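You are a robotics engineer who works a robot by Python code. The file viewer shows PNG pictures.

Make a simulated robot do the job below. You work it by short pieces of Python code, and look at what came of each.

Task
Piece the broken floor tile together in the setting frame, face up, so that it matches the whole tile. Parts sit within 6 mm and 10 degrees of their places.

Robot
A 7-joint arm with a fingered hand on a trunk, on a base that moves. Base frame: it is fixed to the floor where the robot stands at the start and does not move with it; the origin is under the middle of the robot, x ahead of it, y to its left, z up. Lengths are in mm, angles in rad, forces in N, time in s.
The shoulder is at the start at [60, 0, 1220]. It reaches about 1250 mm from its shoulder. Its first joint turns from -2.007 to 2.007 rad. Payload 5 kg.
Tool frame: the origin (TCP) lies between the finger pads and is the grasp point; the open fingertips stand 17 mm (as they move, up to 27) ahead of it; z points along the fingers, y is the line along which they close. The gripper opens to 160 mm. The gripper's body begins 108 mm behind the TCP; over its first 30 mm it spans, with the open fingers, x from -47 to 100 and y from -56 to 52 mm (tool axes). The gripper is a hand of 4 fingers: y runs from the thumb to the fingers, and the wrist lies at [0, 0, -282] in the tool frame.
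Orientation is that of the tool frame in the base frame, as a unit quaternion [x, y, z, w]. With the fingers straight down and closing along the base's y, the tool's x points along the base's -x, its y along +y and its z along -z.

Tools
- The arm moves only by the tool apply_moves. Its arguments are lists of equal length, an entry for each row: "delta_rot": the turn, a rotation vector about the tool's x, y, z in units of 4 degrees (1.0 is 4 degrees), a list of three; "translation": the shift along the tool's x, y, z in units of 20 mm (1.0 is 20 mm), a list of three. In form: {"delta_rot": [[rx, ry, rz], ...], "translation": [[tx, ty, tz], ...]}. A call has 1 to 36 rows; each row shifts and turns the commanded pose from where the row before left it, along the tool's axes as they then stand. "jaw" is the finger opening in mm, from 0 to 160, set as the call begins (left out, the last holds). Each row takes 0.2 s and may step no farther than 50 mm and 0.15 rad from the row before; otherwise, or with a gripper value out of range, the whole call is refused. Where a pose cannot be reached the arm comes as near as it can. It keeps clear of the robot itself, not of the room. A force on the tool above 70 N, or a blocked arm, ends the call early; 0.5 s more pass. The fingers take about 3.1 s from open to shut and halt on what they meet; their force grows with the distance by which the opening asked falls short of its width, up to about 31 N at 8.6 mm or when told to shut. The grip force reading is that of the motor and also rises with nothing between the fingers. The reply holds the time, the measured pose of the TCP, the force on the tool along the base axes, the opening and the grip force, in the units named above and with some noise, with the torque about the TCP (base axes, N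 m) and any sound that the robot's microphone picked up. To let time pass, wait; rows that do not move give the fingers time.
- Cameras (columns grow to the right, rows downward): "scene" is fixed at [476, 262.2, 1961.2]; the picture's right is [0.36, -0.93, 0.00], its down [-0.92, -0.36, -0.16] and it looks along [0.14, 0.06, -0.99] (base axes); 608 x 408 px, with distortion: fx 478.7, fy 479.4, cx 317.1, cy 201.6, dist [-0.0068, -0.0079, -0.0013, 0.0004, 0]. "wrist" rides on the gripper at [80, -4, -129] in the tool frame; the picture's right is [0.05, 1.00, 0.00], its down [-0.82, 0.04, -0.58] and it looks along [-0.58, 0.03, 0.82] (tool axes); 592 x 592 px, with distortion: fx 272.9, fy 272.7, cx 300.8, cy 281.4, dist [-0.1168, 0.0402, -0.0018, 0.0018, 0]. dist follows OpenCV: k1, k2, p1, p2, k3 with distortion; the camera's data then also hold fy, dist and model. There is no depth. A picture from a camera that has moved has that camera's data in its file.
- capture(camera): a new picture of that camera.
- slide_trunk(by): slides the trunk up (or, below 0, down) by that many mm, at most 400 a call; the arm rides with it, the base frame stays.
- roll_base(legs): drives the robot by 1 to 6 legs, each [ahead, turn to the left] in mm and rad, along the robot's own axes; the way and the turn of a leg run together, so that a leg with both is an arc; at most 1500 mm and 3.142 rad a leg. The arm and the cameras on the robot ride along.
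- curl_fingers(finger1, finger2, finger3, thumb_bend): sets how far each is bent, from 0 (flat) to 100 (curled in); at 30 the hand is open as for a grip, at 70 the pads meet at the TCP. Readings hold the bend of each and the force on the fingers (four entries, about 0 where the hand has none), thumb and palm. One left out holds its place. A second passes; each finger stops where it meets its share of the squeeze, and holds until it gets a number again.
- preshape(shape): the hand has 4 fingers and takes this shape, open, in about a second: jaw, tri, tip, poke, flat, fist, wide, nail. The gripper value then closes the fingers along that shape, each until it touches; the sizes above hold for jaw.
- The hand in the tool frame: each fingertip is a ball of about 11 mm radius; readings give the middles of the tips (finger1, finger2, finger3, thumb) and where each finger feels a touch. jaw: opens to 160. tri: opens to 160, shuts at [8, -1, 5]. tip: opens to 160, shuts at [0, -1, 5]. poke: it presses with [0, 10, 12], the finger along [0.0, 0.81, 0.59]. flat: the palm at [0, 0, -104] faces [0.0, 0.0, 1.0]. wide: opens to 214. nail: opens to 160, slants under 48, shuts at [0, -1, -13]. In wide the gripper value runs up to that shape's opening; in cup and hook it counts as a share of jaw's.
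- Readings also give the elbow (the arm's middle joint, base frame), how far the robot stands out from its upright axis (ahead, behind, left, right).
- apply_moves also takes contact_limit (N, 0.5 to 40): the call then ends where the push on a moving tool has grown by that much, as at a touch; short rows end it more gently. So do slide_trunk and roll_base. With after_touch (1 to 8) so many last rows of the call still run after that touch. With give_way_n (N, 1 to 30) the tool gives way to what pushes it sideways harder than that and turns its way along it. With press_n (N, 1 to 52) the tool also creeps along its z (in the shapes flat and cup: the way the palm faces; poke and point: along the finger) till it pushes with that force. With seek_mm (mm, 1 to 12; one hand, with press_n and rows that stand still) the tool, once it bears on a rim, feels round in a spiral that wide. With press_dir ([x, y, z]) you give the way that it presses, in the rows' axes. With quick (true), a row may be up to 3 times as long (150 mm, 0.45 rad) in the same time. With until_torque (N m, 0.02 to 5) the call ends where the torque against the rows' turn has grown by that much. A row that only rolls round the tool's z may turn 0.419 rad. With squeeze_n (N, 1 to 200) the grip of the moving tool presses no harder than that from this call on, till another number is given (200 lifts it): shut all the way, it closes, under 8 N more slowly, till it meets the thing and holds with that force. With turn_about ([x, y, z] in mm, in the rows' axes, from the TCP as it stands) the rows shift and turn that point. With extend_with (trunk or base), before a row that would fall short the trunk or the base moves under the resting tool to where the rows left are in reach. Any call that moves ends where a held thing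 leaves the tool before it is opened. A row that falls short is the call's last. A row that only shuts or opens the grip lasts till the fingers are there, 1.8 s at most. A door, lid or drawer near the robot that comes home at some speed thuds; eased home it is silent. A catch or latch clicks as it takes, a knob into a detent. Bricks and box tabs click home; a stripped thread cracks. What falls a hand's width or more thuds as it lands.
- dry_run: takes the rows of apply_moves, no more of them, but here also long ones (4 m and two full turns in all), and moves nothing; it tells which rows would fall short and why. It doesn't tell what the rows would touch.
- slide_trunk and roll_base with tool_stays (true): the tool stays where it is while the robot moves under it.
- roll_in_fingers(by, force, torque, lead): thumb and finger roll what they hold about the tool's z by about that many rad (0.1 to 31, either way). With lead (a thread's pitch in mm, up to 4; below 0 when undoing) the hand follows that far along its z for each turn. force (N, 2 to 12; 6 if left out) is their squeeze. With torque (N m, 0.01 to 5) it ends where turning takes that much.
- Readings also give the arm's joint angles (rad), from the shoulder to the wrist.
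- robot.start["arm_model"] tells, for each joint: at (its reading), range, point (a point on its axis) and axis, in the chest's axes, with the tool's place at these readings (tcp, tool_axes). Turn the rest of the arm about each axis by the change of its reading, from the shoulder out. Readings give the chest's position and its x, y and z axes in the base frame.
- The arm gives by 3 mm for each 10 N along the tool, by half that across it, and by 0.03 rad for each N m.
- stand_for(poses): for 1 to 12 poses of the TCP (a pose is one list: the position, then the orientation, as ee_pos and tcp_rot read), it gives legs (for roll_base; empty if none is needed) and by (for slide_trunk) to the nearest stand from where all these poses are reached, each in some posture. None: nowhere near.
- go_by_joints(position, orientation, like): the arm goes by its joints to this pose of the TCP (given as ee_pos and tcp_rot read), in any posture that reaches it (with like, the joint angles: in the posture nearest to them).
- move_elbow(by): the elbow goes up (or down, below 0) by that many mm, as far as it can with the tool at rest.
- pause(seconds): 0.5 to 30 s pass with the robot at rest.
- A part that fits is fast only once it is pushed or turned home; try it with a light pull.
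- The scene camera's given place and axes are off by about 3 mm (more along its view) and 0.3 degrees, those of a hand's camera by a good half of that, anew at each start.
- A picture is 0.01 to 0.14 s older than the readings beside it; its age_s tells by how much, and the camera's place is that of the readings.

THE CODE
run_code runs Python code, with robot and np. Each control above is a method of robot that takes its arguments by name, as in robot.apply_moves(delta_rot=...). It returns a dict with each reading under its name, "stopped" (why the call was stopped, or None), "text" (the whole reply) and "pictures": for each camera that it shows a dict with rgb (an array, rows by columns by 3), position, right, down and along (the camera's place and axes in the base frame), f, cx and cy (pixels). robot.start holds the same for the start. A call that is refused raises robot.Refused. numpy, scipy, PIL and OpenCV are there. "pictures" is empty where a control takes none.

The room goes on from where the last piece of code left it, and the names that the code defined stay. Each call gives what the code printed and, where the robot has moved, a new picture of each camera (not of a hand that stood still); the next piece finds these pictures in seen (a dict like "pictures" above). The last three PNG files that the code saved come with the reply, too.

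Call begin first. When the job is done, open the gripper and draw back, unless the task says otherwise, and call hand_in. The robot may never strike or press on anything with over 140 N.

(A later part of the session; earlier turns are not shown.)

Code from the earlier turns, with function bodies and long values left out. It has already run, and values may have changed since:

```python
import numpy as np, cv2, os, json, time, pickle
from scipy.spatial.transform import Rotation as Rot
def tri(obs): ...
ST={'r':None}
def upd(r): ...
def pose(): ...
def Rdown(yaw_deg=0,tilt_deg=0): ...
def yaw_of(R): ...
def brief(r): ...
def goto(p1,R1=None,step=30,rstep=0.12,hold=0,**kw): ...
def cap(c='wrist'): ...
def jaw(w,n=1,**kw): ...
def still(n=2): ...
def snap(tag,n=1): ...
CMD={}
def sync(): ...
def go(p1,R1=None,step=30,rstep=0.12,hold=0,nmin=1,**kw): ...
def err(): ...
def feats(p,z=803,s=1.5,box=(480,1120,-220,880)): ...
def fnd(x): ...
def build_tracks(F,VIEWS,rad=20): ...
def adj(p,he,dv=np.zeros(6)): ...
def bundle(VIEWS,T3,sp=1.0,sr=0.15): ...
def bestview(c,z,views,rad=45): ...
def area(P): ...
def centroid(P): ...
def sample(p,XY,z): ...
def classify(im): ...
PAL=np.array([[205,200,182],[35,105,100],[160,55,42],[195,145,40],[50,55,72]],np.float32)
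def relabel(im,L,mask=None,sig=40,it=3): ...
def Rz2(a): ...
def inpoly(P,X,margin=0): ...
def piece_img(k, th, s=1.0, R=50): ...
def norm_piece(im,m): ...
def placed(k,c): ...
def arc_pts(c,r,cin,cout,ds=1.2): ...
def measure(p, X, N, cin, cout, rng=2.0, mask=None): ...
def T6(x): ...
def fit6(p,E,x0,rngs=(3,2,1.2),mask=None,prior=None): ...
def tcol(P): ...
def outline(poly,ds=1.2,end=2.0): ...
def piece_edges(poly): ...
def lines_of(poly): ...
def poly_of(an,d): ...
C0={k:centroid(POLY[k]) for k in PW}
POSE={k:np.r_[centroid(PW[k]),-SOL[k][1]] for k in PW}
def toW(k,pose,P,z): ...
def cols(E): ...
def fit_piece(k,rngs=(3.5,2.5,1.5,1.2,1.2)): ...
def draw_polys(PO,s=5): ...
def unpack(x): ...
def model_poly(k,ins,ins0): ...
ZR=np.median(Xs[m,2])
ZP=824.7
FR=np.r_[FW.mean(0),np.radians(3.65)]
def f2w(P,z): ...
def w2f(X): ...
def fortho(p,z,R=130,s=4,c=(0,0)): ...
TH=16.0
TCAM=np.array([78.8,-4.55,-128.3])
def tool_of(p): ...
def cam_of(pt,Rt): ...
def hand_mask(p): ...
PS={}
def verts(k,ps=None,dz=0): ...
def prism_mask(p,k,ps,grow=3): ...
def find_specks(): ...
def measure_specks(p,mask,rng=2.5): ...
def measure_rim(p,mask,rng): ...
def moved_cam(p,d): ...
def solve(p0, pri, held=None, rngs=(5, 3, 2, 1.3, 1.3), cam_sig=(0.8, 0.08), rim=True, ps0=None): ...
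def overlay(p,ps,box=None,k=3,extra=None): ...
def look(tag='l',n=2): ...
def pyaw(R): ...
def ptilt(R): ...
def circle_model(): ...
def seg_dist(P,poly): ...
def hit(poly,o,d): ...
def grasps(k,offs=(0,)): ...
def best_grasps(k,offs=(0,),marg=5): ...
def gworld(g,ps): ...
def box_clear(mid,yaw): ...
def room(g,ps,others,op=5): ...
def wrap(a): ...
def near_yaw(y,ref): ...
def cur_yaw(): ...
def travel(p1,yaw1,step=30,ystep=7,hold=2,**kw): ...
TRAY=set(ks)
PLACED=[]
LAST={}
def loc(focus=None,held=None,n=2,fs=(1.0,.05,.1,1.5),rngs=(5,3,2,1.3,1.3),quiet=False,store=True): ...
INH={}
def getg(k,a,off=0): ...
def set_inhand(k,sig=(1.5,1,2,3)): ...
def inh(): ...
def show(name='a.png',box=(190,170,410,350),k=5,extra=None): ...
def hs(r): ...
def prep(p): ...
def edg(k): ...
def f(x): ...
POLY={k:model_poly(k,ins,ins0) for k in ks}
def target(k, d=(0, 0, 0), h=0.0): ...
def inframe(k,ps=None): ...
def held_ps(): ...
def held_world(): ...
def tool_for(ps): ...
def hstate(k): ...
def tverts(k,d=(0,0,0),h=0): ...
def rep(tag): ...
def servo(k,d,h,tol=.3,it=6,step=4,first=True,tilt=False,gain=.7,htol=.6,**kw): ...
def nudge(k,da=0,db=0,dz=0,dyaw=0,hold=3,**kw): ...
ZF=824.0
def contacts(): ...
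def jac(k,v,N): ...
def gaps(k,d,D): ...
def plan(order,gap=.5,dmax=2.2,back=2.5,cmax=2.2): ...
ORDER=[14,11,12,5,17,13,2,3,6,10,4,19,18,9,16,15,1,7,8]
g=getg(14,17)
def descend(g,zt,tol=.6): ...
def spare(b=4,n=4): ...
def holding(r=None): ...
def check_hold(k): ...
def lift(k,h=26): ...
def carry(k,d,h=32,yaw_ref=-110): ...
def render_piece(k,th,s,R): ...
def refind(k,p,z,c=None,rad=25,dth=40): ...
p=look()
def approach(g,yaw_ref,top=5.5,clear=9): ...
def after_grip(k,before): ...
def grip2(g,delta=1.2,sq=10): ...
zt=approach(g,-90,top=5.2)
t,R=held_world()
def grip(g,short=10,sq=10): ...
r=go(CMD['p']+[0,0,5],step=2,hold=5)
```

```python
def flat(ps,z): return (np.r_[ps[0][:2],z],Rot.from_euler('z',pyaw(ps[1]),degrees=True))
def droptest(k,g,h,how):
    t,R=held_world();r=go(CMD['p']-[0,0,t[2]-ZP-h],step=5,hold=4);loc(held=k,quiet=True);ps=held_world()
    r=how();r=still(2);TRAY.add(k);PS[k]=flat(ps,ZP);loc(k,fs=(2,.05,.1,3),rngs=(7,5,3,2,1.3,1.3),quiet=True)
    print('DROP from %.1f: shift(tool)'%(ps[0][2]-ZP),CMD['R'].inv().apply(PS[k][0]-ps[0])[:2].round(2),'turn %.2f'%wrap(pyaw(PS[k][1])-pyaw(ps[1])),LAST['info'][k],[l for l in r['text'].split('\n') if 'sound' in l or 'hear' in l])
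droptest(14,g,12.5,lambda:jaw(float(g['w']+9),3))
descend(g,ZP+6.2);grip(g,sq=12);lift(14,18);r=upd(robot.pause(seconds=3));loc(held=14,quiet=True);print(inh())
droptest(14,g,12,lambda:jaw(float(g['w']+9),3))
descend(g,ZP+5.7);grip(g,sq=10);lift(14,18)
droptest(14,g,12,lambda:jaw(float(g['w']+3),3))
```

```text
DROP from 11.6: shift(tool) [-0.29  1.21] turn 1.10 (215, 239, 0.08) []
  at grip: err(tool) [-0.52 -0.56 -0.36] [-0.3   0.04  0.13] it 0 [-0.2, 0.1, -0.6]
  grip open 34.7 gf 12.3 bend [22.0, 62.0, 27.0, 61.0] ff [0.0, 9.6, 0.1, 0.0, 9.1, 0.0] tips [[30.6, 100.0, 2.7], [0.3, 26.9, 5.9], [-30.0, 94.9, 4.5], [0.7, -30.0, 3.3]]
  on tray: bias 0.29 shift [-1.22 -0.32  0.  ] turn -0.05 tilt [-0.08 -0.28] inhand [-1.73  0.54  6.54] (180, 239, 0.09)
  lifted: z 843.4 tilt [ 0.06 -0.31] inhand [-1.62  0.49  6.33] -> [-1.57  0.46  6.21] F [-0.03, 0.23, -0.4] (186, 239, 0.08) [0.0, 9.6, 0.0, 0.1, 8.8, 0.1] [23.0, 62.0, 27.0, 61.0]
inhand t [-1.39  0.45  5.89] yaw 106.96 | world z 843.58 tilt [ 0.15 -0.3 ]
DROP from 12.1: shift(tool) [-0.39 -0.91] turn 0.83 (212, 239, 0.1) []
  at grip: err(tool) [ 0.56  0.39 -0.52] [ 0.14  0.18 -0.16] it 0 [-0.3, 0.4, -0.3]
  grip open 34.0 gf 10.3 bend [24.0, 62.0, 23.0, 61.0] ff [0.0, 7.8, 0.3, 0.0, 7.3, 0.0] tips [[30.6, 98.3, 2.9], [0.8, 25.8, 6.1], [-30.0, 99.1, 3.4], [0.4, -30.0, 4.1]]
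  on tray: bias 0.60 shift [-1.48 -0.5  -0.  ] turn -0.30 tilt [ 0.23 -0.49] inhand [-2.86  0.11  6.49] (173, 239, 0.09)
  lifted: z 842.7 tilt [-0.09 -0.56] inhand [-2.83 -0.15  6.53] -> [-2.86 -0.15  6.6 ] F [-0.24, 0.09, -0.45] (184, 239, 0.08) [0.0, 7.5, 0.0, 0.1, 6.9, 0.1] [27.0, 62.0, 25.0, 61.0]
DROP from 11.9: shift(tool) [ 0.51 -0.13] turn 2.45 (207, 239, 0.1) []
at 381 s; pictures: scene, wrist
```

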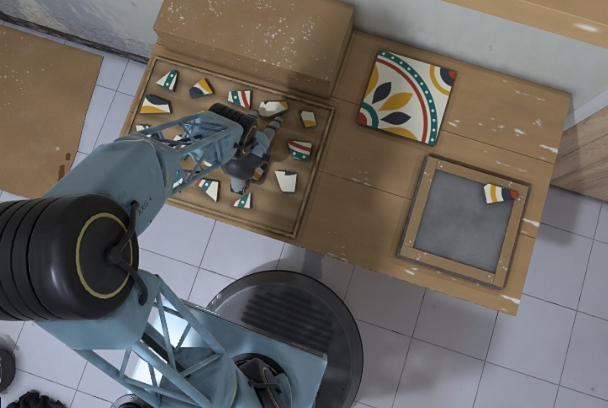

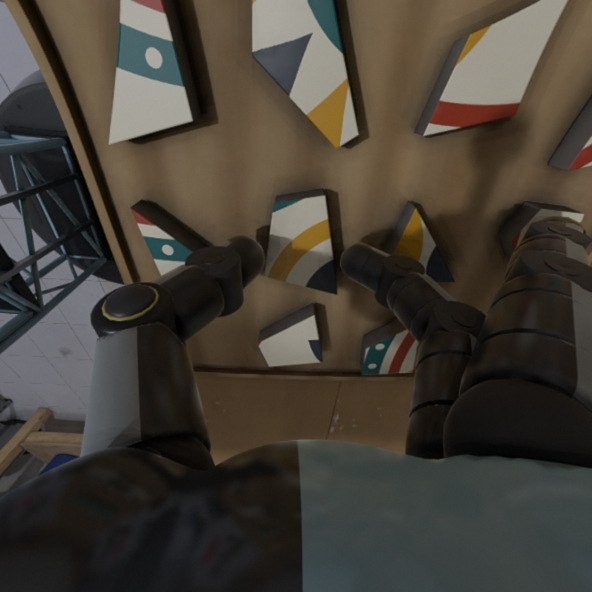

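```python
def after_grip(k,before):
    set_inhand(k);INH['bias']=0.;INH['zref']=None;loc(held=k,quiet=True,rngs=(7,5,3,2,1.3,1.3))
    INH['bias']=PS[k][0][2]-before[0][2];t,R=held_world();INH['zref']=held_ps()[0][2]
    print('  on tray: bias %.2f shift %s turn %.2f tilt %s inhand %s'%(INH['bias'],(t-before[0]).round(2),wrap(pyaw(R)-pyaw(before[1])),ptilt(R).round(2),held_ps()[0].round(2)),LAST['info'][k])
def held_ps():
    t,R=INH['ps'];v=t-TCAM;z=t[2]+INH.get('bias',0.);zr=INH.get('zref')
    if zr is not None:
        e=z-zr;z=zr+.3*e+.7*np.sign(e)*max(abs(e)-.7,0)
    return t+v/v[2]*(z-t[2]),R
def DD(ex=None): return {k:inframe(k) for k in PLACED if k!=ex}
def ball_low():
    tp=np.array(ST['r']['fingertips']);return [round(float((CMD['p']+CMD['R'].apply(tp[i]))[2]-rad-ZF),1) for i,rad in((3,13.9),(1,11),(0,11),(2,11))]
descend(g,ZP+6);grip(g,sq=12);lift(14)
PL=plan(ORDER);tg,insp,c=PL[14];insp=np.array([-.9,1.2,0])
carry(14,insp);servo(14,insp,19,it=1,tilt=True);servo(14,insp,18,tol=.5,first=False);print(hs(ST['r']),gaps(14,inframe(14,held_world()),DD()),ball_low());show(box=(100,100,500,400),k=3)
```

```text
at grip: err(tool) [ 0.2   0.45 -0.29] [ 0.01  0.21 -0.12] it 2 [0.4, 0.4, 0.2]
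  grip open 34.2 gf 11.8 bend [15.0, 62.0, 26.0, 62.0] ff [0.0, 10.2, 0.2, 0.0, 9.6, 0.1] tips [[30.2, 107.9, -2.2], [-0.2, 26.1, 5.4], [-30.2, 95.4, 5.8], [0.1, -28.8, 4.5]]
  on tray: bias 0.23 shift [ 0.7  -0.28 -0.  ] turn -0.06 tilt [-0.24 -0.23] inhand [-2.54  1.43  6.29] (179, 239, 0.09)
  lifted: z 851.4 tilt [-0.26 -0.4 ] inhand [-2.46  1.35  6.21] -> [-2.49  1.34  6.28] F [-0.11, 0.07, -0.72] (182, 239, 0.08) [0.0, 9.8, 0.0, 0.0, 9.2, 0.1] [15.0, 62.0, 27.0, 62.0]
   held 14: d [0.65 1.99 0.09] h 85.73 tilt [-1.06 -0.59] inhand [-2.43  1.33  6.31] [0.185, 0.646, -0.593, 1.724, 0.438, 0.901, -1.295]
   held 14: d [-0.4   1.79  0.07] h 32.04 tilt [-1.16 -0.49] inhand [-2.46  1.32  6.35] F [0.4, -0.08, -1.24] 
   held 14: d [-0.14  0.49  0.05] h 18.28 tilt [-0.16 -0.05] inhand [-2.48  1.32  6.41] F [0.13, 0.01, -0.57] 
   held 14: d [-1.23  1.04  0.06] h 17.79 tilt [-0.   -0.13] inhand [-2.44  1.31  6.31] F [-0.23, -0.2, -1.04] 
open 34.1 gf 12.4 bend [15.0, 62.0, 27.0, 62.0] ff [0.1, 9.7, 0.0, 0.0, 8.8, 0.0] tips [[30.2, 107.9, -2.2], [-0.2, 26.1, 5.4], [-30.2, 95.4, 5.8], [0.1, -28.8, 4.5]] {'w+0-1': [1.8, 1.8], 20: [2.4, 2.6]} [22.3, 23.2, 29.0, 21.7]
at 404 s; pictures: scene, wrist, a.png
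```

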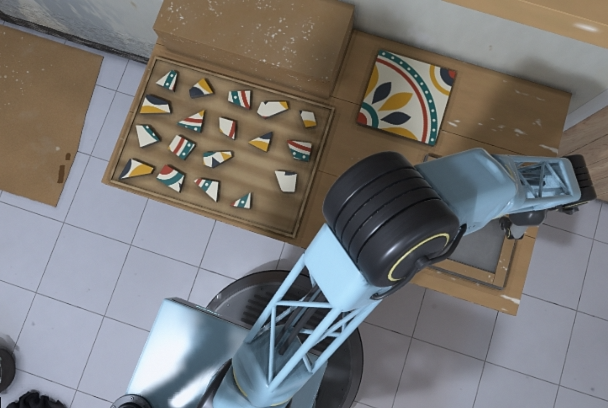

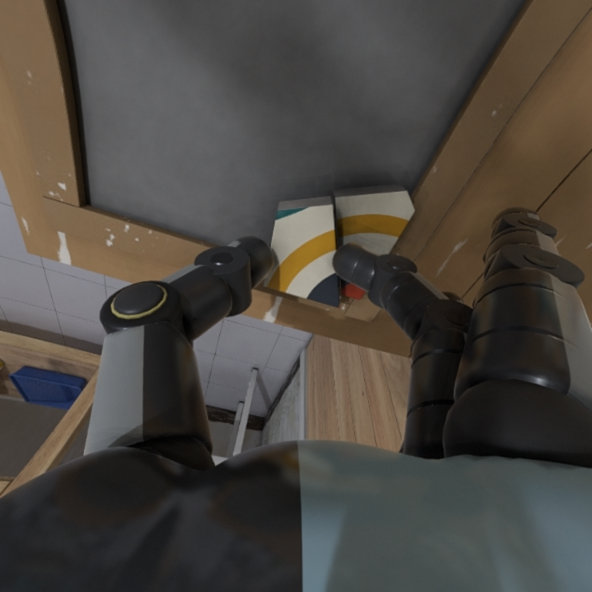

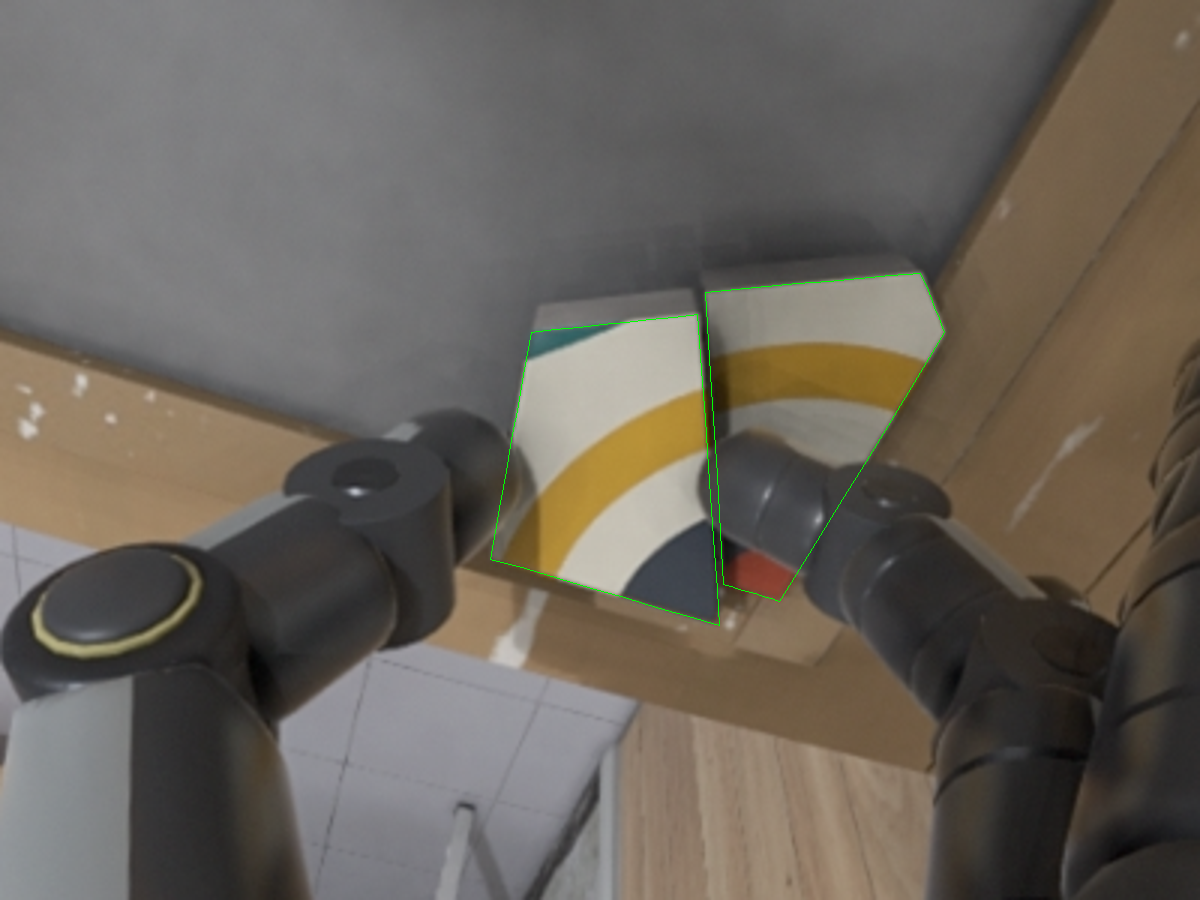

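```python
def release(k,g,op=8):
    ps=held_world();d0=inframe(k,ps);r=jaw(float(g['w']+op),3);r=still(2)
    PS[k]=flat(ps,ZF+TH)
    if k not in PLACED: PLACED.append(k)
    go(CMD['p']+[0,0,14],step=5,hold=2)
    loc(k,fs=(2,1.5,3,3),rngs=(7,5,3,2,1.3,1.3),quiet=True,store=False);t,R=LAST['ps'][k];hz=t[2]-ZF-TH;tl=ptilt(R)
    if abs(hz)<1.2 and np.abs(tl).max()<2.5: loc(k,fs=(2,.03,.05,3),rngs=(7,5,3,2,1.3,1.3),quiet=True)
    else: PS[k]=(t,R);print('  NOT FLAT')
    print('  released %d at %s h %.1f -> %s  (free fit h %.2f tilt %s) %s gaps %s'%(k,d0.round(2),ps[0][2]-ZF-TH,inframe(k).round(2),hz,tl.round(1),LAST['info'][k],gaps(k,inframe(k),DD(k))))
servo(14,(-.3,1,0),12,it=1,step=2,contact_limit=2.5)
servo(14,(.3,.9,0),11.8,it=4,tol=.4,first=False,contact_limit=2.5);print(ball_low())
release(14,g);show(box=(100,100,500,400),k=3)
```

```text
held 14: d [-0.88  0.88  0.01] h 12.38 tilt [-0.02 -0.07] inhand [-2.46  1.3   6.34] F [-0.48, -0.16, -0.51] 
   held 14: d [0.14 1.01 0.01] h 11.03 tilt [-0.17 -0.1 ] inhand [-2.47  1.22  6.36] F [-0.32, -0.13, -0.12] 
   held 14: d [0.44 0.99 0.03] h 12.23 tilt [-0.1  -0.09] inhand [-2.43  1.24  6.35] F [-0.02, 0.56, -0.74] 
[16.7, 17.7, 23.5, 16.2]
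  released 14 at [0.44 0.99 0.03] h 12.2 -> [-0.07  0.48 -0.21]  (free fit h 0.11 tilt [ 0.2 -0.3]) (238, 239, 0.07) gaps {'w+0-1': [1.3, 1.1], 20: [1.8, 1.6]}
at 410 s; pictures: scene, wrist, a.png
```

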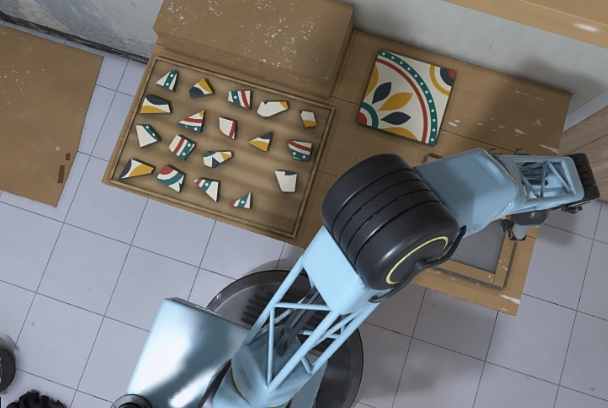

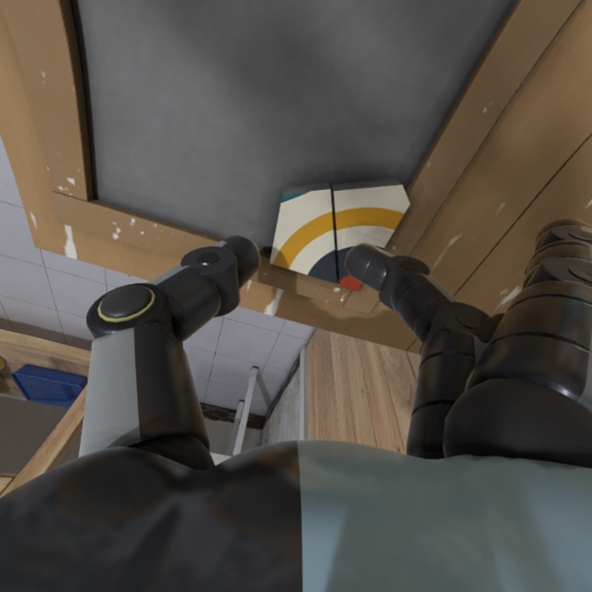

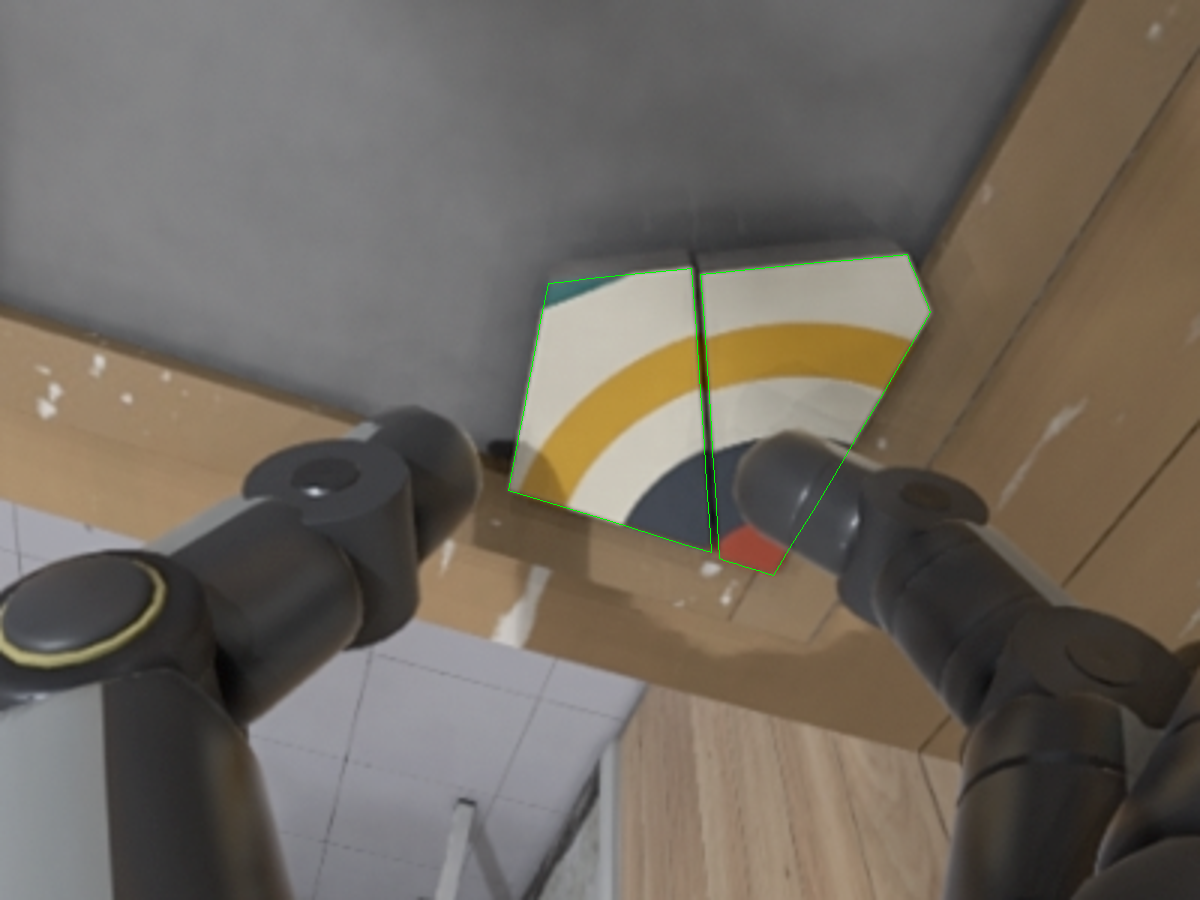

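```python
def settle(k,extra=()):
    K=[k]+list(extra);loc(K,fs=(1.5,.03,.05,2.5),rngs=(6,4,3,2,1.3,1.3),quiet=True)
    for j in K: print('   now %d: %s'%(j,inframe(j).round(2)),LAST['info'].get(j),gaps(j,inframe(j),DD(j)))
def drag(k,v,dyaw=0.,press=2.5,at=(0,0),yaw=None,extra=()):
    yw=cur_yaw() if yaw is None else yaw;c=PS[k][0]+np.r_[Rz2(FR[2])@np.array(at,float),0]
    R=Rdown(yw)*Rot.from_euler('x',1.5,degrees=True)
    if abs(ST['r']['opening']-4)>2 or ST['r']['shape']!='tip':
        if CMD['p'][2]<ZF+TH+24: go(CMD['p']*[1,1,0]+[0,0,ZF+TH+26])
        jaw(4,1)
    pt=c+R.apply([0,1,0])
    if np.linalg.norm(pt[:2]-CMD['p'][:2])>25 or abs(yw-cur_yaw())>10:
        go(CMD['p']*[1,1,0]+[0,0,ZF+TH+36]);travel([pt[0],pt[1],ZF+TH+36],yw,hold=0)
    go([pt[0],pt[1],ZF+TH+23],R,step=5,hold=2);loc(n=1,quiet=True)
    p1=np.r_[pt[:2],ZF+TH+12];r=go(p1,R,step=1,contact_limit=press);r=still(3);loc(n=1,quiet=True);F0=r['mean force'];z0=CMD['p'][2]
    dv=np.r_[Rz2(FR[2])@np.array(v,float),0];Rz=Rot.from_euler('z',dyaw,degrees=True)
    r=go(CMD['p']+dv,Rz*CMD['R'],step=.7,rstep=.01,hold=3);F1=np.array(r['mean force'])
    print('  drag %d by %s: z %.1f F0 %s F1 ab %s z %.1f'%(k,np.round(v,1),z0-ZF-TH,F0,(F1[:2]@Rz2(FR[2])).round(1),F1[2]),r['finger forces'],r['bend'])
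    go(CMD['p']+[0,0,5],step=2);go(CMD['p']+[0,0,20],step=8,hold=2);settle(k,extra)
drag(14,(1.8,-2.2),extra=[20]);show(box=(100,100,500,400),k=3)
```

```text
drag 14 by [ 1.8 -2.2]: z 17.4 F0 [-0.25, 0.23, 1.4] F1 ab [-0.2  0.2] z 0.3 [0.0, 0.1, 0.0, 0.0, 0.0, 0.0] [1.0, 69.0, 2.0, 68.0]
   now 14: [-0.11  0.35 -0.27] (129, 239, 0.12) {'w+0-1': [1.2, 0.9], 20: [2.0, 1.7]}
   now 20: [ 0.91 -0.66  0.02] (176, 247, 0.1) {14: [2.0, 1.7], 'w+0-1': [0.1, 0.1], 'w+1+0': [-0.2, -0.2]}
at 421 s; pictures: scene, wrist, a.png
```

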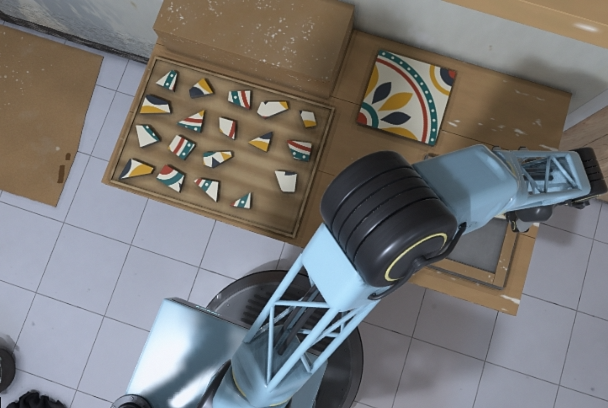

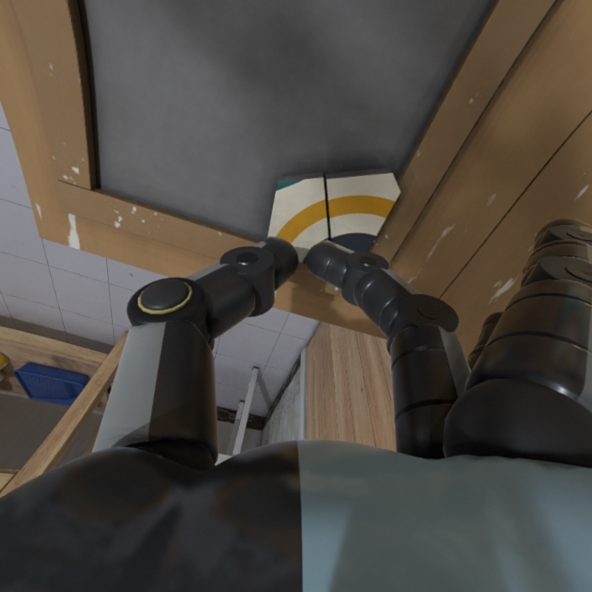

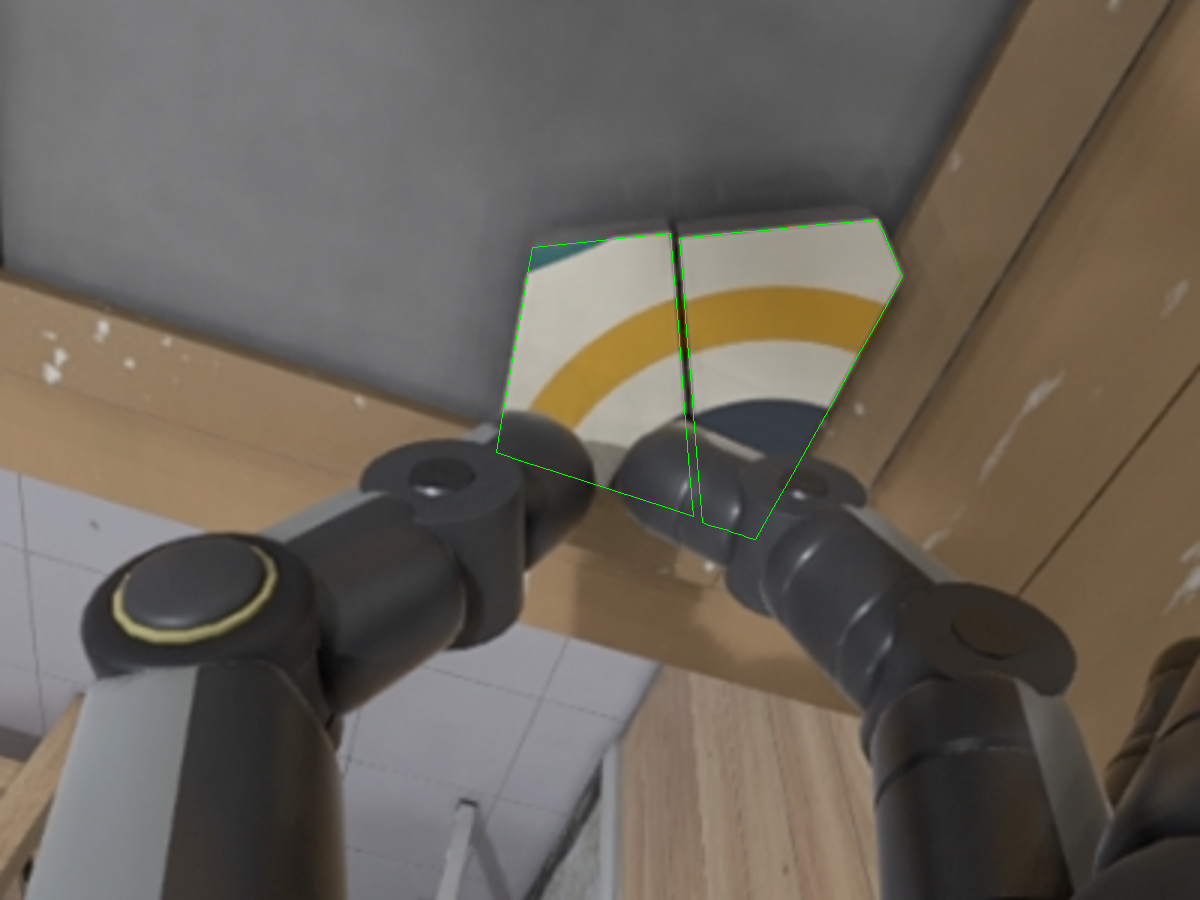

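```python
def drag(k,v,dyaw=0.,press=4.,at=(0,0),yaw=None,extra=()):
    yw=cur_yaw() if yaw is None else yaw;c=PS[k][0]+np.r_[Rz2(FR[2])@np.array(at,float),0]
    R=Rdown(yw)*Rot.from_euler('x',1.5,degrees=True)
    if abs(ST['r']['opening']-4)>2 or ST['r']['shape']!='tip':
        if CMD['p'][2]<ZF+TH+24: go(CMD['p']*[1,1,0]+[0,0,ZF+TH+26])
        jaw(4,1)
    pt=c+R.apply([0,1,0])
    if np.linalg.norm(pt[:2]-CMD['p'][:2])>25 or abs(yw-cur_yaw())>10:
        go(CMD['p']*[1,1,0]+[0,0,ZF+TH+36]);travel([pt[0],pt[1],ZF+TH+36],yw,hold=0)
    go([pt[0],pt[1],ZF+TH+23],R,step=5,hold=2);loc(n=1,quiet=True)
    r=go(np.r_[pt[:2],ZF+TH+18.3],R,step=2,hold=1,contact_limit=3)
    r=upd(robot.apply_moves(delta_rot=[[0,0,0]]*6,translation=[[0,0,0]]*6,press_n=press));loc(n=1,quiet=True);F0=r.get('mean force');p0=CMD['p'].copy()
    dv=np.r_[Rz2(FR[2])@np.array(v,float),0];Rz=Rot.from_euler('z',dyaw,degrees=True)
    r=go(CMD['p']+dv,Rz*CMD['R'],step=.7,rstep=.01,hold=3,press_n=press);F1=np.array(r.get('mean force',r['force']));loc(n=1,quiet=True)
    print('  drag %d by %s (tool went %s): z %.1f F0 %s F1 ab %s z %.1f'%(k,np.round(v,1),((CMD['p']-p0)[:2]@Rz2(FR[2])).round(1),p0[2]-ZF-TH,F0,(F1[:2]@Rz2(FR[2])).round(1),F1[2]),r['finger forces'],r['bend'],r['stopped'] or '')
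    go(CMD['p']+[0,0,5],step=2);go(CMD['p']+[0,0,20],step=8,hold=2);settle(k,extra)
drag(14,(1.8,-2.2),extra=[20]);show(box=(100,100,500,400),k=3)
```

```text
drag 14 by [ 1.8 -2.2] (tool went [ 1.7 -2.1]): z 17.2 F0 [-0.13, 0.42, 2.88] F1 ab [-0.5  0.6] z 4.1 [0.0, 2.9, 0.0, 0.0, 2.6, 0.0] [1.0, 69.0, 2.0, 69.0] 
   now 14: [ 0.14  0.06 -0.21] (127, 239, 0.11) {'w+0-1': [0.9, 0.7], 20: [1.9, 1.7]}
   now 20: [ 0.96 -0.67  0.03] (179, 247, 0.11) {14: [1.9, 1.7], 'w+0-1': [0.1, 0.1], 'w+1+0': [-0.2, -0.2]}
at 429 s; pictures: scene, wrist, a.png
```

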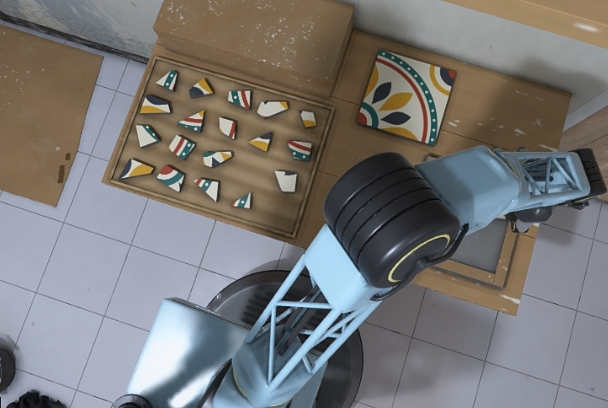

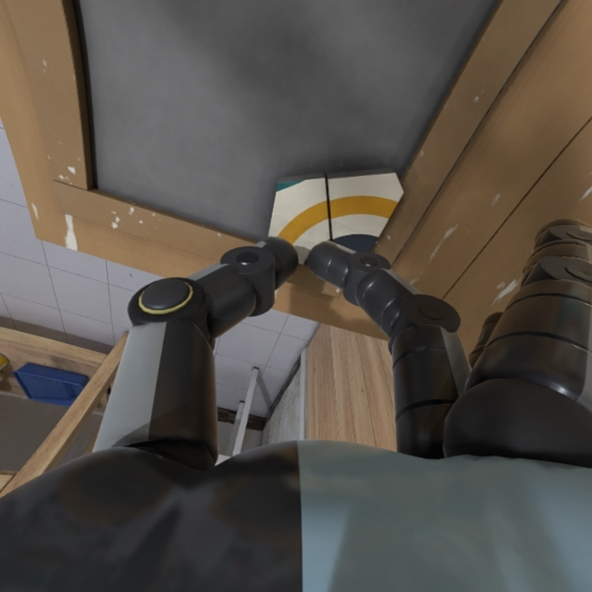

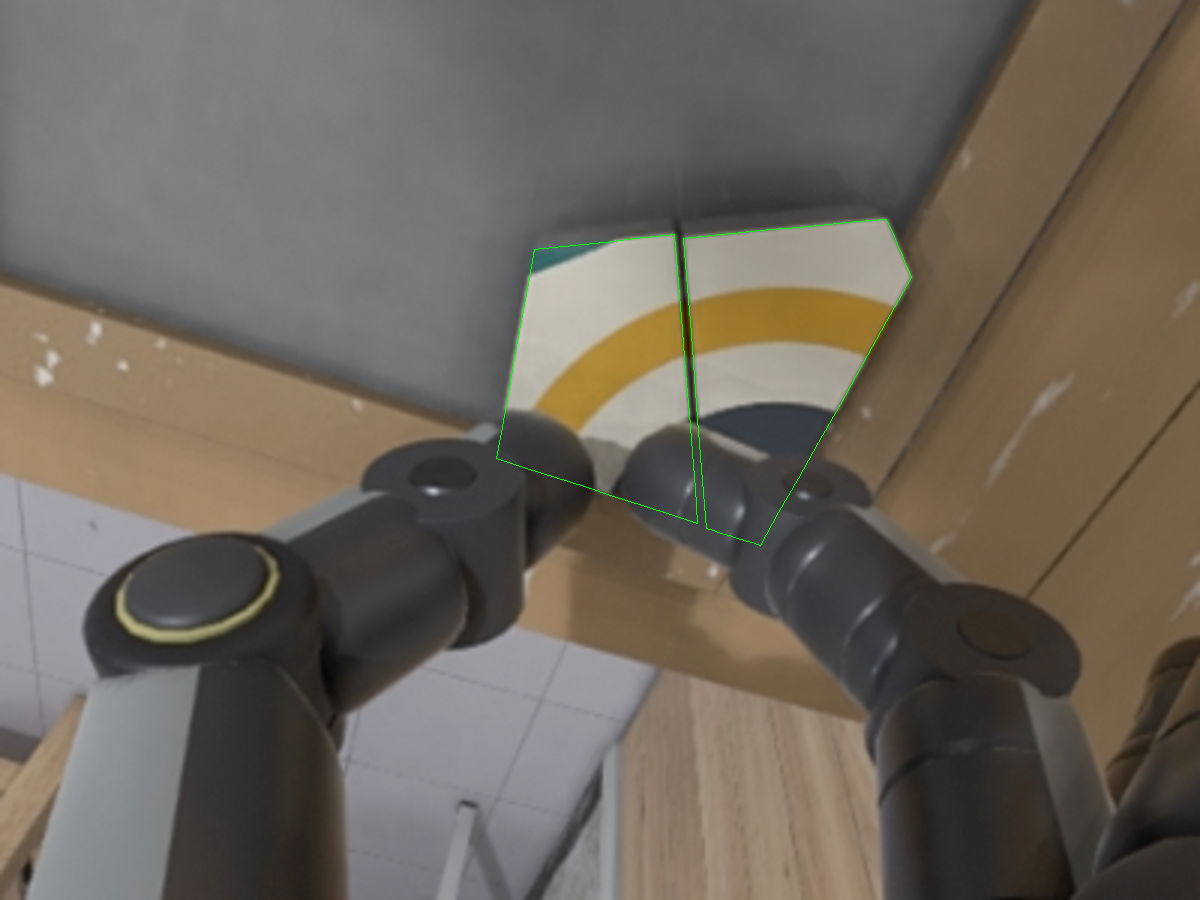

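```python
drag(14,(4.5,-4),extra=[20]);show(box=(100,100,500,400),k=3)
```

```text
drag 14 by [ 4.5 -4. ] (tool went [ 4.7 -3.8]): z 17.3 F0 [-0.19, 0.23, 2.44] F1 ab [-1.1  0.6] z 3.2 [0.0, 1.6, 0.0, 0.0, 0.7, 0.1] [1.0, 69.0, 2.0, 68.0] 
   now 14: [ 0.69 -0.39 -0.21] (141, 239, 0.06) {'w+0-1': [0.4, 0.2], 20: [1.6, 1.4]}
   now 20: [ 0.93 -0.65  0.01] (177, 247, 0.11) {14: [1.6, 1.4], 'w+0-1': [0.1, 0.1], 'w+1+0': [-0.2, -0.2]}
at 437 s; pictures: scene, wrist, a.png
```

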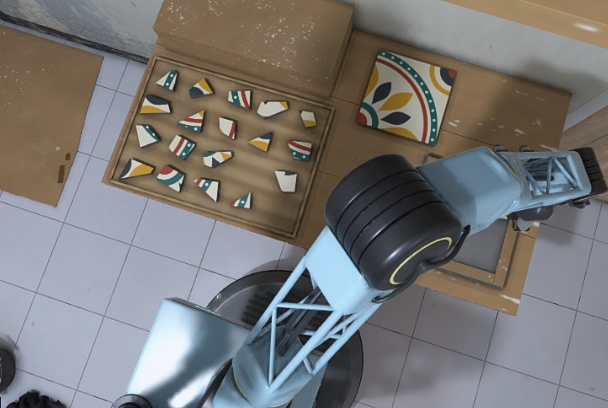

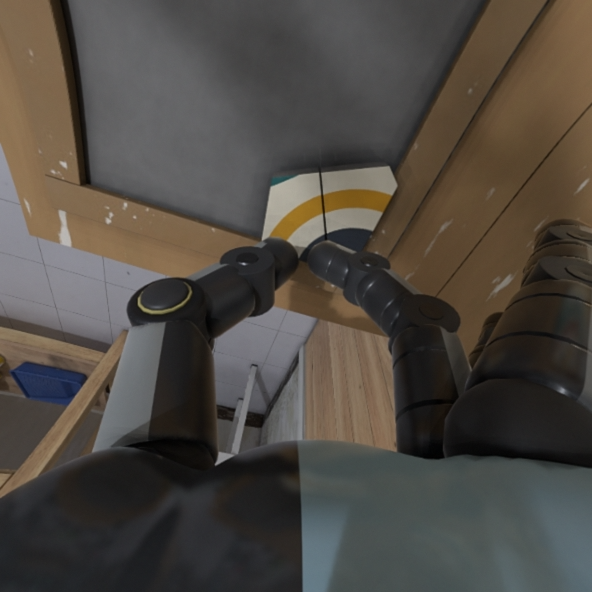

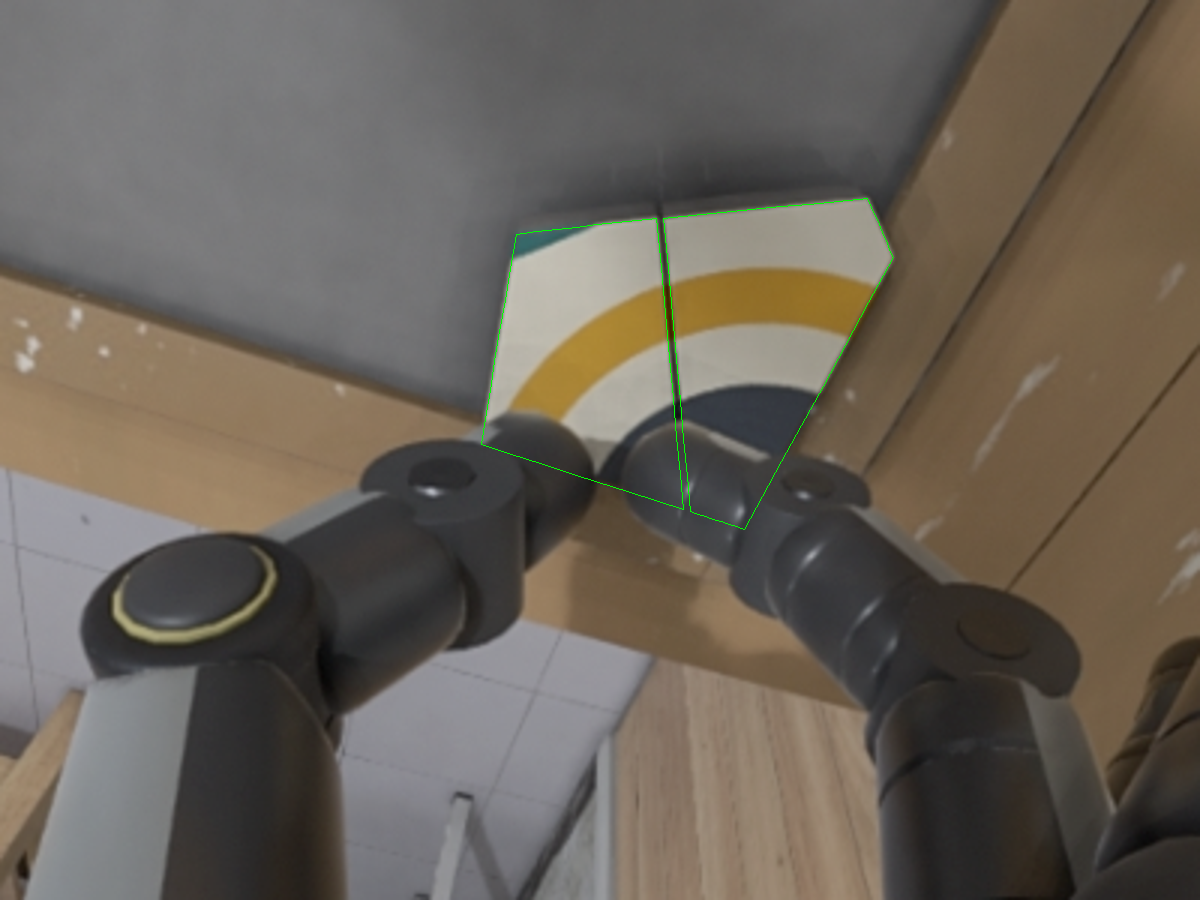

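```python
lib10=r'''
def spheres(w,op,spare_b=None):
    S=[]
    for o in (0,op/2+2.3):
        yf,yt=(w-4.7)/2+10.3+o,-((w-4.7)/2+12.3+o)
        S+=[([0,yf,6],11),([0,yf+20,-5.5],13),([0,yt,4.2],13.6),([0,yt-20,-7.5],15)]
    if spare_b is not None:
        for y,z in {27:((95,5),(104,0),(112,-5)),12:((112,-4),(120,-11))}[spare_b]: S+=[([30,y,z],11),([-30,y,z],11)]
    return S
def sph_clear(S,pt,Rt,obst):
    out=99
    for c,r in S:
        X=pt+Rt.apply(c)
        for V,H in obst:
            s=max(seg_dist(X[:2],V),0);dz=max(X[2]-H,0);out=min(out,np.hypot(s,dz)-r)
    return out
def frame_obst(ex=None):
    O=[(verts(j)[:,:2],ZF+TH) for j in PLACED if j!=ex]
    for a0,a1,b0,b1 in((100,126,-126,126),(-126,-100,-126,126),(-126,126,100,126),(-126,126,-126,-100)): O.append((f2w([[a0,b0],[a1,b0],[a1,b1],[a0,b1]],0)[:,:2],ZR))
    O.append((f2w([[-99,-99],[99,-99],[99,99],[-99,99]],0)[:,:2],ZF));return O
def tray_obst(k): return [(verts(j)[:,:2],ZP) for j in TRAY if j!=k]
def hmin(k,g,d,top,spare_b,op=8,mar=.8,hp=None):
    O=frame_obst(k)
    for h in np.arange(.5,18,.25):
        ps=target(k,d,h)
        if hp is None: mid,yw,*_=gworld(g,ps);pt,Rt=mid+[0,0,top],Rdown(yw)
        else: pt,Rt=tool_for(ps)
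        if sph_clear(spheres(g['w'],op,spare_b),pt,Rt,O)>=mar: return h
    return 18.
def options(k,top=6,offs=(0,),amax=30):
    for g in best_grasps(k,offs):
        if g['ang']>amax: continue
        mid,yw,*_=gworld(g,PS[k]);pt,Rt=mid+[0,0,top],Rdown(yw);O=tray_obst(k)
        S=spheres(g['w'],9,27)
        print('%d a%d off%g ang%.0f w%.0f m%.0f yaw%.0f->%.0f | room %.1f spare %.1f box %.0f | h(spare down) %.1f h(up) %.1f'%(k,g['a'],g['off'],g['ang'],g['w'],g['marg'],yw,gworld(g,target(k))[1],sph_clear(S[:8],pt,Rt,O),sph_clear(S[8:],pt,Rt,O),min(99,box_clear(mid,yw)),hmin(k,g,(0,0,0),top,27),hmin(k,g,(0,0,0),top,12)))
def tray_ref(k): return -85+(PS[k][0][1]-400)*.1
def pick(k,a,off=0,top=5.8,sq=12,clear=9,yaw_ref=None,tol=.6):
    g=getg(k,a,off);INH['g']=g
    zt=approach(g,tray_ref(k) if yaw_ref is None else yaw_ref,top,clear);descend(g,zt,tol);grip(g,sq=sq);lift(k);return g
def hover(k,insp,up=False,yaw_ref=-110):
    if up: r=spare();print('  spare',r['bend'],r['finger forces']);loc(held=k,quiet=True,n=1);check_hold(k)
    carry(k,insp,yaw_ref=yaw_ref);servo(k,insp,20,it=1,tilt=True);check_hold(k)
def lower(k,tg,insp,up=False,tol=.5,ftol=.35,op=8,hadd=0.):
    g=INH['g'];sb=12 if up else 27
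    servo(k,insp,18.5,tol=tol,first=False,htol=1.2);check_hold(k)
    h=max(hmin(k,g,tg,0,sb,op,hp=1),hmin(k,g,insp,0,sb,op,hp=1))+hadd;print('  lowering to h',h,'gaps',gaps(k,inframe(k,held_world()),DD(k)))
    r=servo(k,insp,h+.3,it=1,step=2,contact_limit=2.5);check_hold(k)
    if r['stopped']: raise RuntimeError('touched while lowering')
    r=servo(k,tg,h+.2,it=5,tol=ftol,first=False,htol=.8,contact_limit=3);check_hold(k)
    print('  ready: gaps',gaps(k,inframe(k,held_world()),DD(k)),'low',ball_low())
def showall(name='a.png',k=3): show(name,(60,20,540,420),k)
'''
open('lib10.py','w').write(lib10);exec(lib10)
ORDER=[11,12,5,17,13,2,3,6,10,4,19,18,9,16,15,1,7,8]
for k in (11,12,5,17,13): options(k)
PL=plan(ORDER)
for k,v in PL.items(): print(k,v[0].round(1),v[1].round(1),round(v[2],2))
```

```text
11 a355 off0 ang12 w49 m7 yaw121->-92 | room -1.5 spare -10.0 box 99 | h(spare down) 12.0 h(up) 12.0
11 a175 off0 ang12 w49 m7 yaw-59->89 | room -1.5 spare -9.7 box 99 | h(spare down) 12.8 h(up) 12.8
11 a103 off0 ang13 w38 m21 yaw-131->16 | room 17.0 spare -7.5 box 99 | h(spare down) 3.8 h(up) 3.8
11 a283 off0 ang13 w38 m21 yaw49->-163 | room 14.6 spare 15.7 box 99 | h(spare down) 3.0 h(up) 3.0
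12 a272 off0 ang2 w51 m19 yaw168->-174 | room 0.5 spare -10.0 box 99 | h(spare down) 3.0 h(up) 3.0
12 a92 off0 ang2 w51 m19 yaw-12->6 | room -0.4 spare -10.0 box 99 | h(spare down) 3.8 h(up) 3.8
12 a3 off0 ang4 w43 m24 yaw-101->-83 | room -1.5 spare 2.0 box 99 | h(spare down) 5.0 h(up) 3.8
12 a183 off0 ang4 w43 m24 yaw79->97 | room -1.5 spare -10.0 box 99 | h(spare down) 3.0 h(up) 3.0
5 a97 off0 ang3 w30 m11 yaw39->11 | room 28.3 spare -4.7 box 38 | h(spare down) 2.0 h(up) 0.5
5 a277 off0 ang3 w30 m11 yaw-141->-169 | room 25.2 spare 99.0 box 5 | h(spare down) 2.0 h(up) 0.5
5 a349 off0 ang11 w38 m6 yaw-68->-97 | room -0.8 spare 45.5 box -37 | h(spare down) 3.8 h(up) 3.8
5 a169 off0 ang11 w38 m6 yaw111->83 | room 0.0 spare -10.0 box -18 | h(spare down) 3.0 h(up) 3.0
17 a90 off0 ang0 w41 m25 yaw-98->4 | room -1.5 spare -10.0 box 99 | h(spare down) 3.0 h(up) 3.0
17 a270 off0 ang0 w41 m25 yaw82->-176 | room -1.5 spare 62.6 box 99 | h(spare down) 3.8 h(up) 3.8
17 a8 off0 ang8 w60 m15 yaw179->-79 | room -9.9 spare -9.3 box 99 | h(spare down) 3.8 h(up) 3.8
17 a188 off0 ang8 w60 m15 yaw-0->102 | room -6.0 spare -10.0 box 99 | h(spare down) 3.0 h(up) 3.0
13 a12 off0 ang12 w70 m6 yaw-145->-76 | room 6.0 spare -4.6 box 99 | h(spare down) 3.8 h(up) 3.8
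13 a192 off0 ang12 w70 m6 yaw35->105 | room 8.1 spare -10.0 box 99 | h(spare down) 3.0 h(up) 3.0
13 a104 off0 ang14 w32 m14 yaw-52->18 | room 4.3 spare -10.0 box 99 | h(spare down) 2.0 h(up) 0.5
13 a284 off0 ang14 w32 m14 yaw127->-163 | room 5.1 spare -10.0 box 99 | h(spare down) 0.5 h(up) 0.5
11 [ 0.8 -0.3 -0. ] [-0.4  1.5 -0. ] 2.2
12 [-0.  -0.6 -0. ] [ 1.5  1.5 -0. ] 2.2
5 [-0.5 -1.2 -0. ] [ 1.5  0.3 -0. ] 2.2
17 [-0.5  0.1 -0. ] [ 1.5 -1.5 -0. ] 2.2
13 [-0.6  0.8 -0. ] [ 1.5 -0.7 -0. ] 2.2
2 [-0. -0. -0.] [ 1.1 -0.5 -0. ] 1.87
3 [-0.8 -0.6 -0. ] [ 0.5  1.6 -0. ] 2.2
6 [-0.4  0.6 -0. ] [ 0.8 -1.5 -0. ] 2.2
10 [ 0.3  0.3 -0. ] [-1.5 -1.5 -0. ] 2.2
4 [-0.6  0.6 -0. ] [-0.3 -1.9 -0. ] 2.2
19 [-0.4  0.6 -0. ] [-1.5 -1.9 -0. ] 2.2
18 [ 0.1  0.3 -0. ] [-0.7  0.6 -0. ] 1.4
9 [-0.9  1.7 -0. ] [ 0.7  0.6 -0. ] 2.2
16 [-0.3  1.4 -0. ] [-0.6  0.7 -0. ] 1.4
15 [-0.5  0.2 -0. ] [ 0.8  0.2 -0. ] 2.1
1 [ 1.3  0.5 -0. ] [-0.6 -0.2 -0. ] 2.2
7 [-1.3 -0.6 -0. ] [ 0.4  0.4 -0. ] 2.2
8 [-0. -0. -0.] [-0.2 -0.8 -0. ] 2.2
at 437 s; pictures: none, as the robot has not moved
```

```python
def spheres(w,op,spare_b=None):
    S=[]
    for o in (0,op/2+2.3):
        yf,yt=(w-4.7)/2+10.3+o,-((w-4.7)/2+12.3+o)
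        S+=[([0,yf,6],11),([0,yf+10,-3],11.5),([0,yt,4.2],13.6),([0,yt-5,-6],14)]
    if spare_b is not None:
        for y,z in {27:((95,5),(104,0),(112,-5)),12:((112,-4),(120,-11))}[spare_b]: S+=[([30,y,z],11),([-30,y,z],11)]
    return S
g=pick(11,283);PL=plan(ORDER);tg,insp,c=PL[11];tg=np.array([1.0,-.5,0])
hover(11,insp);lower(11,tg,insp);showall()
```

```text
loc tool [641.38 793.21 847.88] err [0.35 1.26 0.38] [-0.08 -0.15 -0.21] sd [0.15 0.18 0.12] {11: (187, 188, 0.11)}
  at grip: err(tool) [0.16 0.11 0.59] [-0.09 -0.14  0.26] it 3 [-0.8, 0.0, 0.4]
  grip open 32.0 gf 12.2 bend [26.0, 63.0, 28.0, 61.0] ff [0.1, 10.5, 0.0, 0.0, 10.6, 0.0] tips [[30.2, 95.8, 4.1], [0.0, 25.2, 5.2], [-29.2, 94.1, 3.5], [0.5, -29.0, 3.9]]
  on tray: bias -0.08 shift [ 0.68 -0.68 -0.  ] turn 0.05 tilt [-0.08  0.16] inhand [ 2.61 -1.19  5.28] (148, 188, 0.08)
  lifted: z 850.1 tilt [-0.09 -0.43] inhand [ 2.63 -1.23  5.35] -> [ 2.62 -1.23  5.41] F [-0.3, -0.03, -0.59] (149, 188, 0.09) [0.1, 10.4, 0.0, 0.0, 9.9, 0.0] [26.0, 63.0, 28.0, 61.0]
   held 11: d [-2.01  0.69  0.06] h 82.05 tilt [0.46 0.21] inhand [ 2.72 -0.95  5.54] [0.042, 0.712, -0.878, 1.806, 0.663, 0.951, 0.079]
   held 11: d [-2.1   2.43  0.06] h 33.06 tilt [0.53 0.16] inhand [ 2.64 -0.96  5.81] F [-0.15, -0.23, -1.14] 
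   held 11: d [0.49 1.66 0.08] h 18.69 tilt [ 0.03 -0.2 ] inhand [ 2.78 -0.95  5.6 ] F [-0.03, 0.1, -0.67] 
   held 11: d [-0.6   1.15  0.13] h 18.89 tilt [0.3  0.06] inhand [ 2.51 -0.95  6.1 ] F [0.25, 0.33, -0.9] 
  lowering to h 3.0 gaps {14: [2.4, 2.6], 'w+0-1': [1.8, 1.9]}
   held 11: d [0.21 0.65 0.14] h 4.52 tilt [0.39 0.29] inhand [ 2.55 -0.93  6.07] F [-0.39, 0.44, -0.9] 
   held 11: d [0.38 0.58 0.14] h 3.26 tilt [0.36 0.26] inhand [ 2.59 -0.93  5.98] F [-0.03, -0.1, -0.97] 
   held 11: d [0.33 0.61 0.13] h 3.32 tilt [0.36 0.25] inhand [ 2.61 -0.93  5.95] F [-0.15, -0.28, -0.64] 
   held 11: d [ 1.09 -0.76  0.06] h 3.01 tilt [0.33 0.22] inhand [ 2.68 -0.95  5.85] F [0.39, -0.28, -0.77] 
  ready: gaps {14: [0.9, 1.2], 'w+0-1': [-0.1, -0.0]} low [7.4, 8.6, 8.5, 10.0]
at 483 s; pictures: scene, wrist, a.png
```

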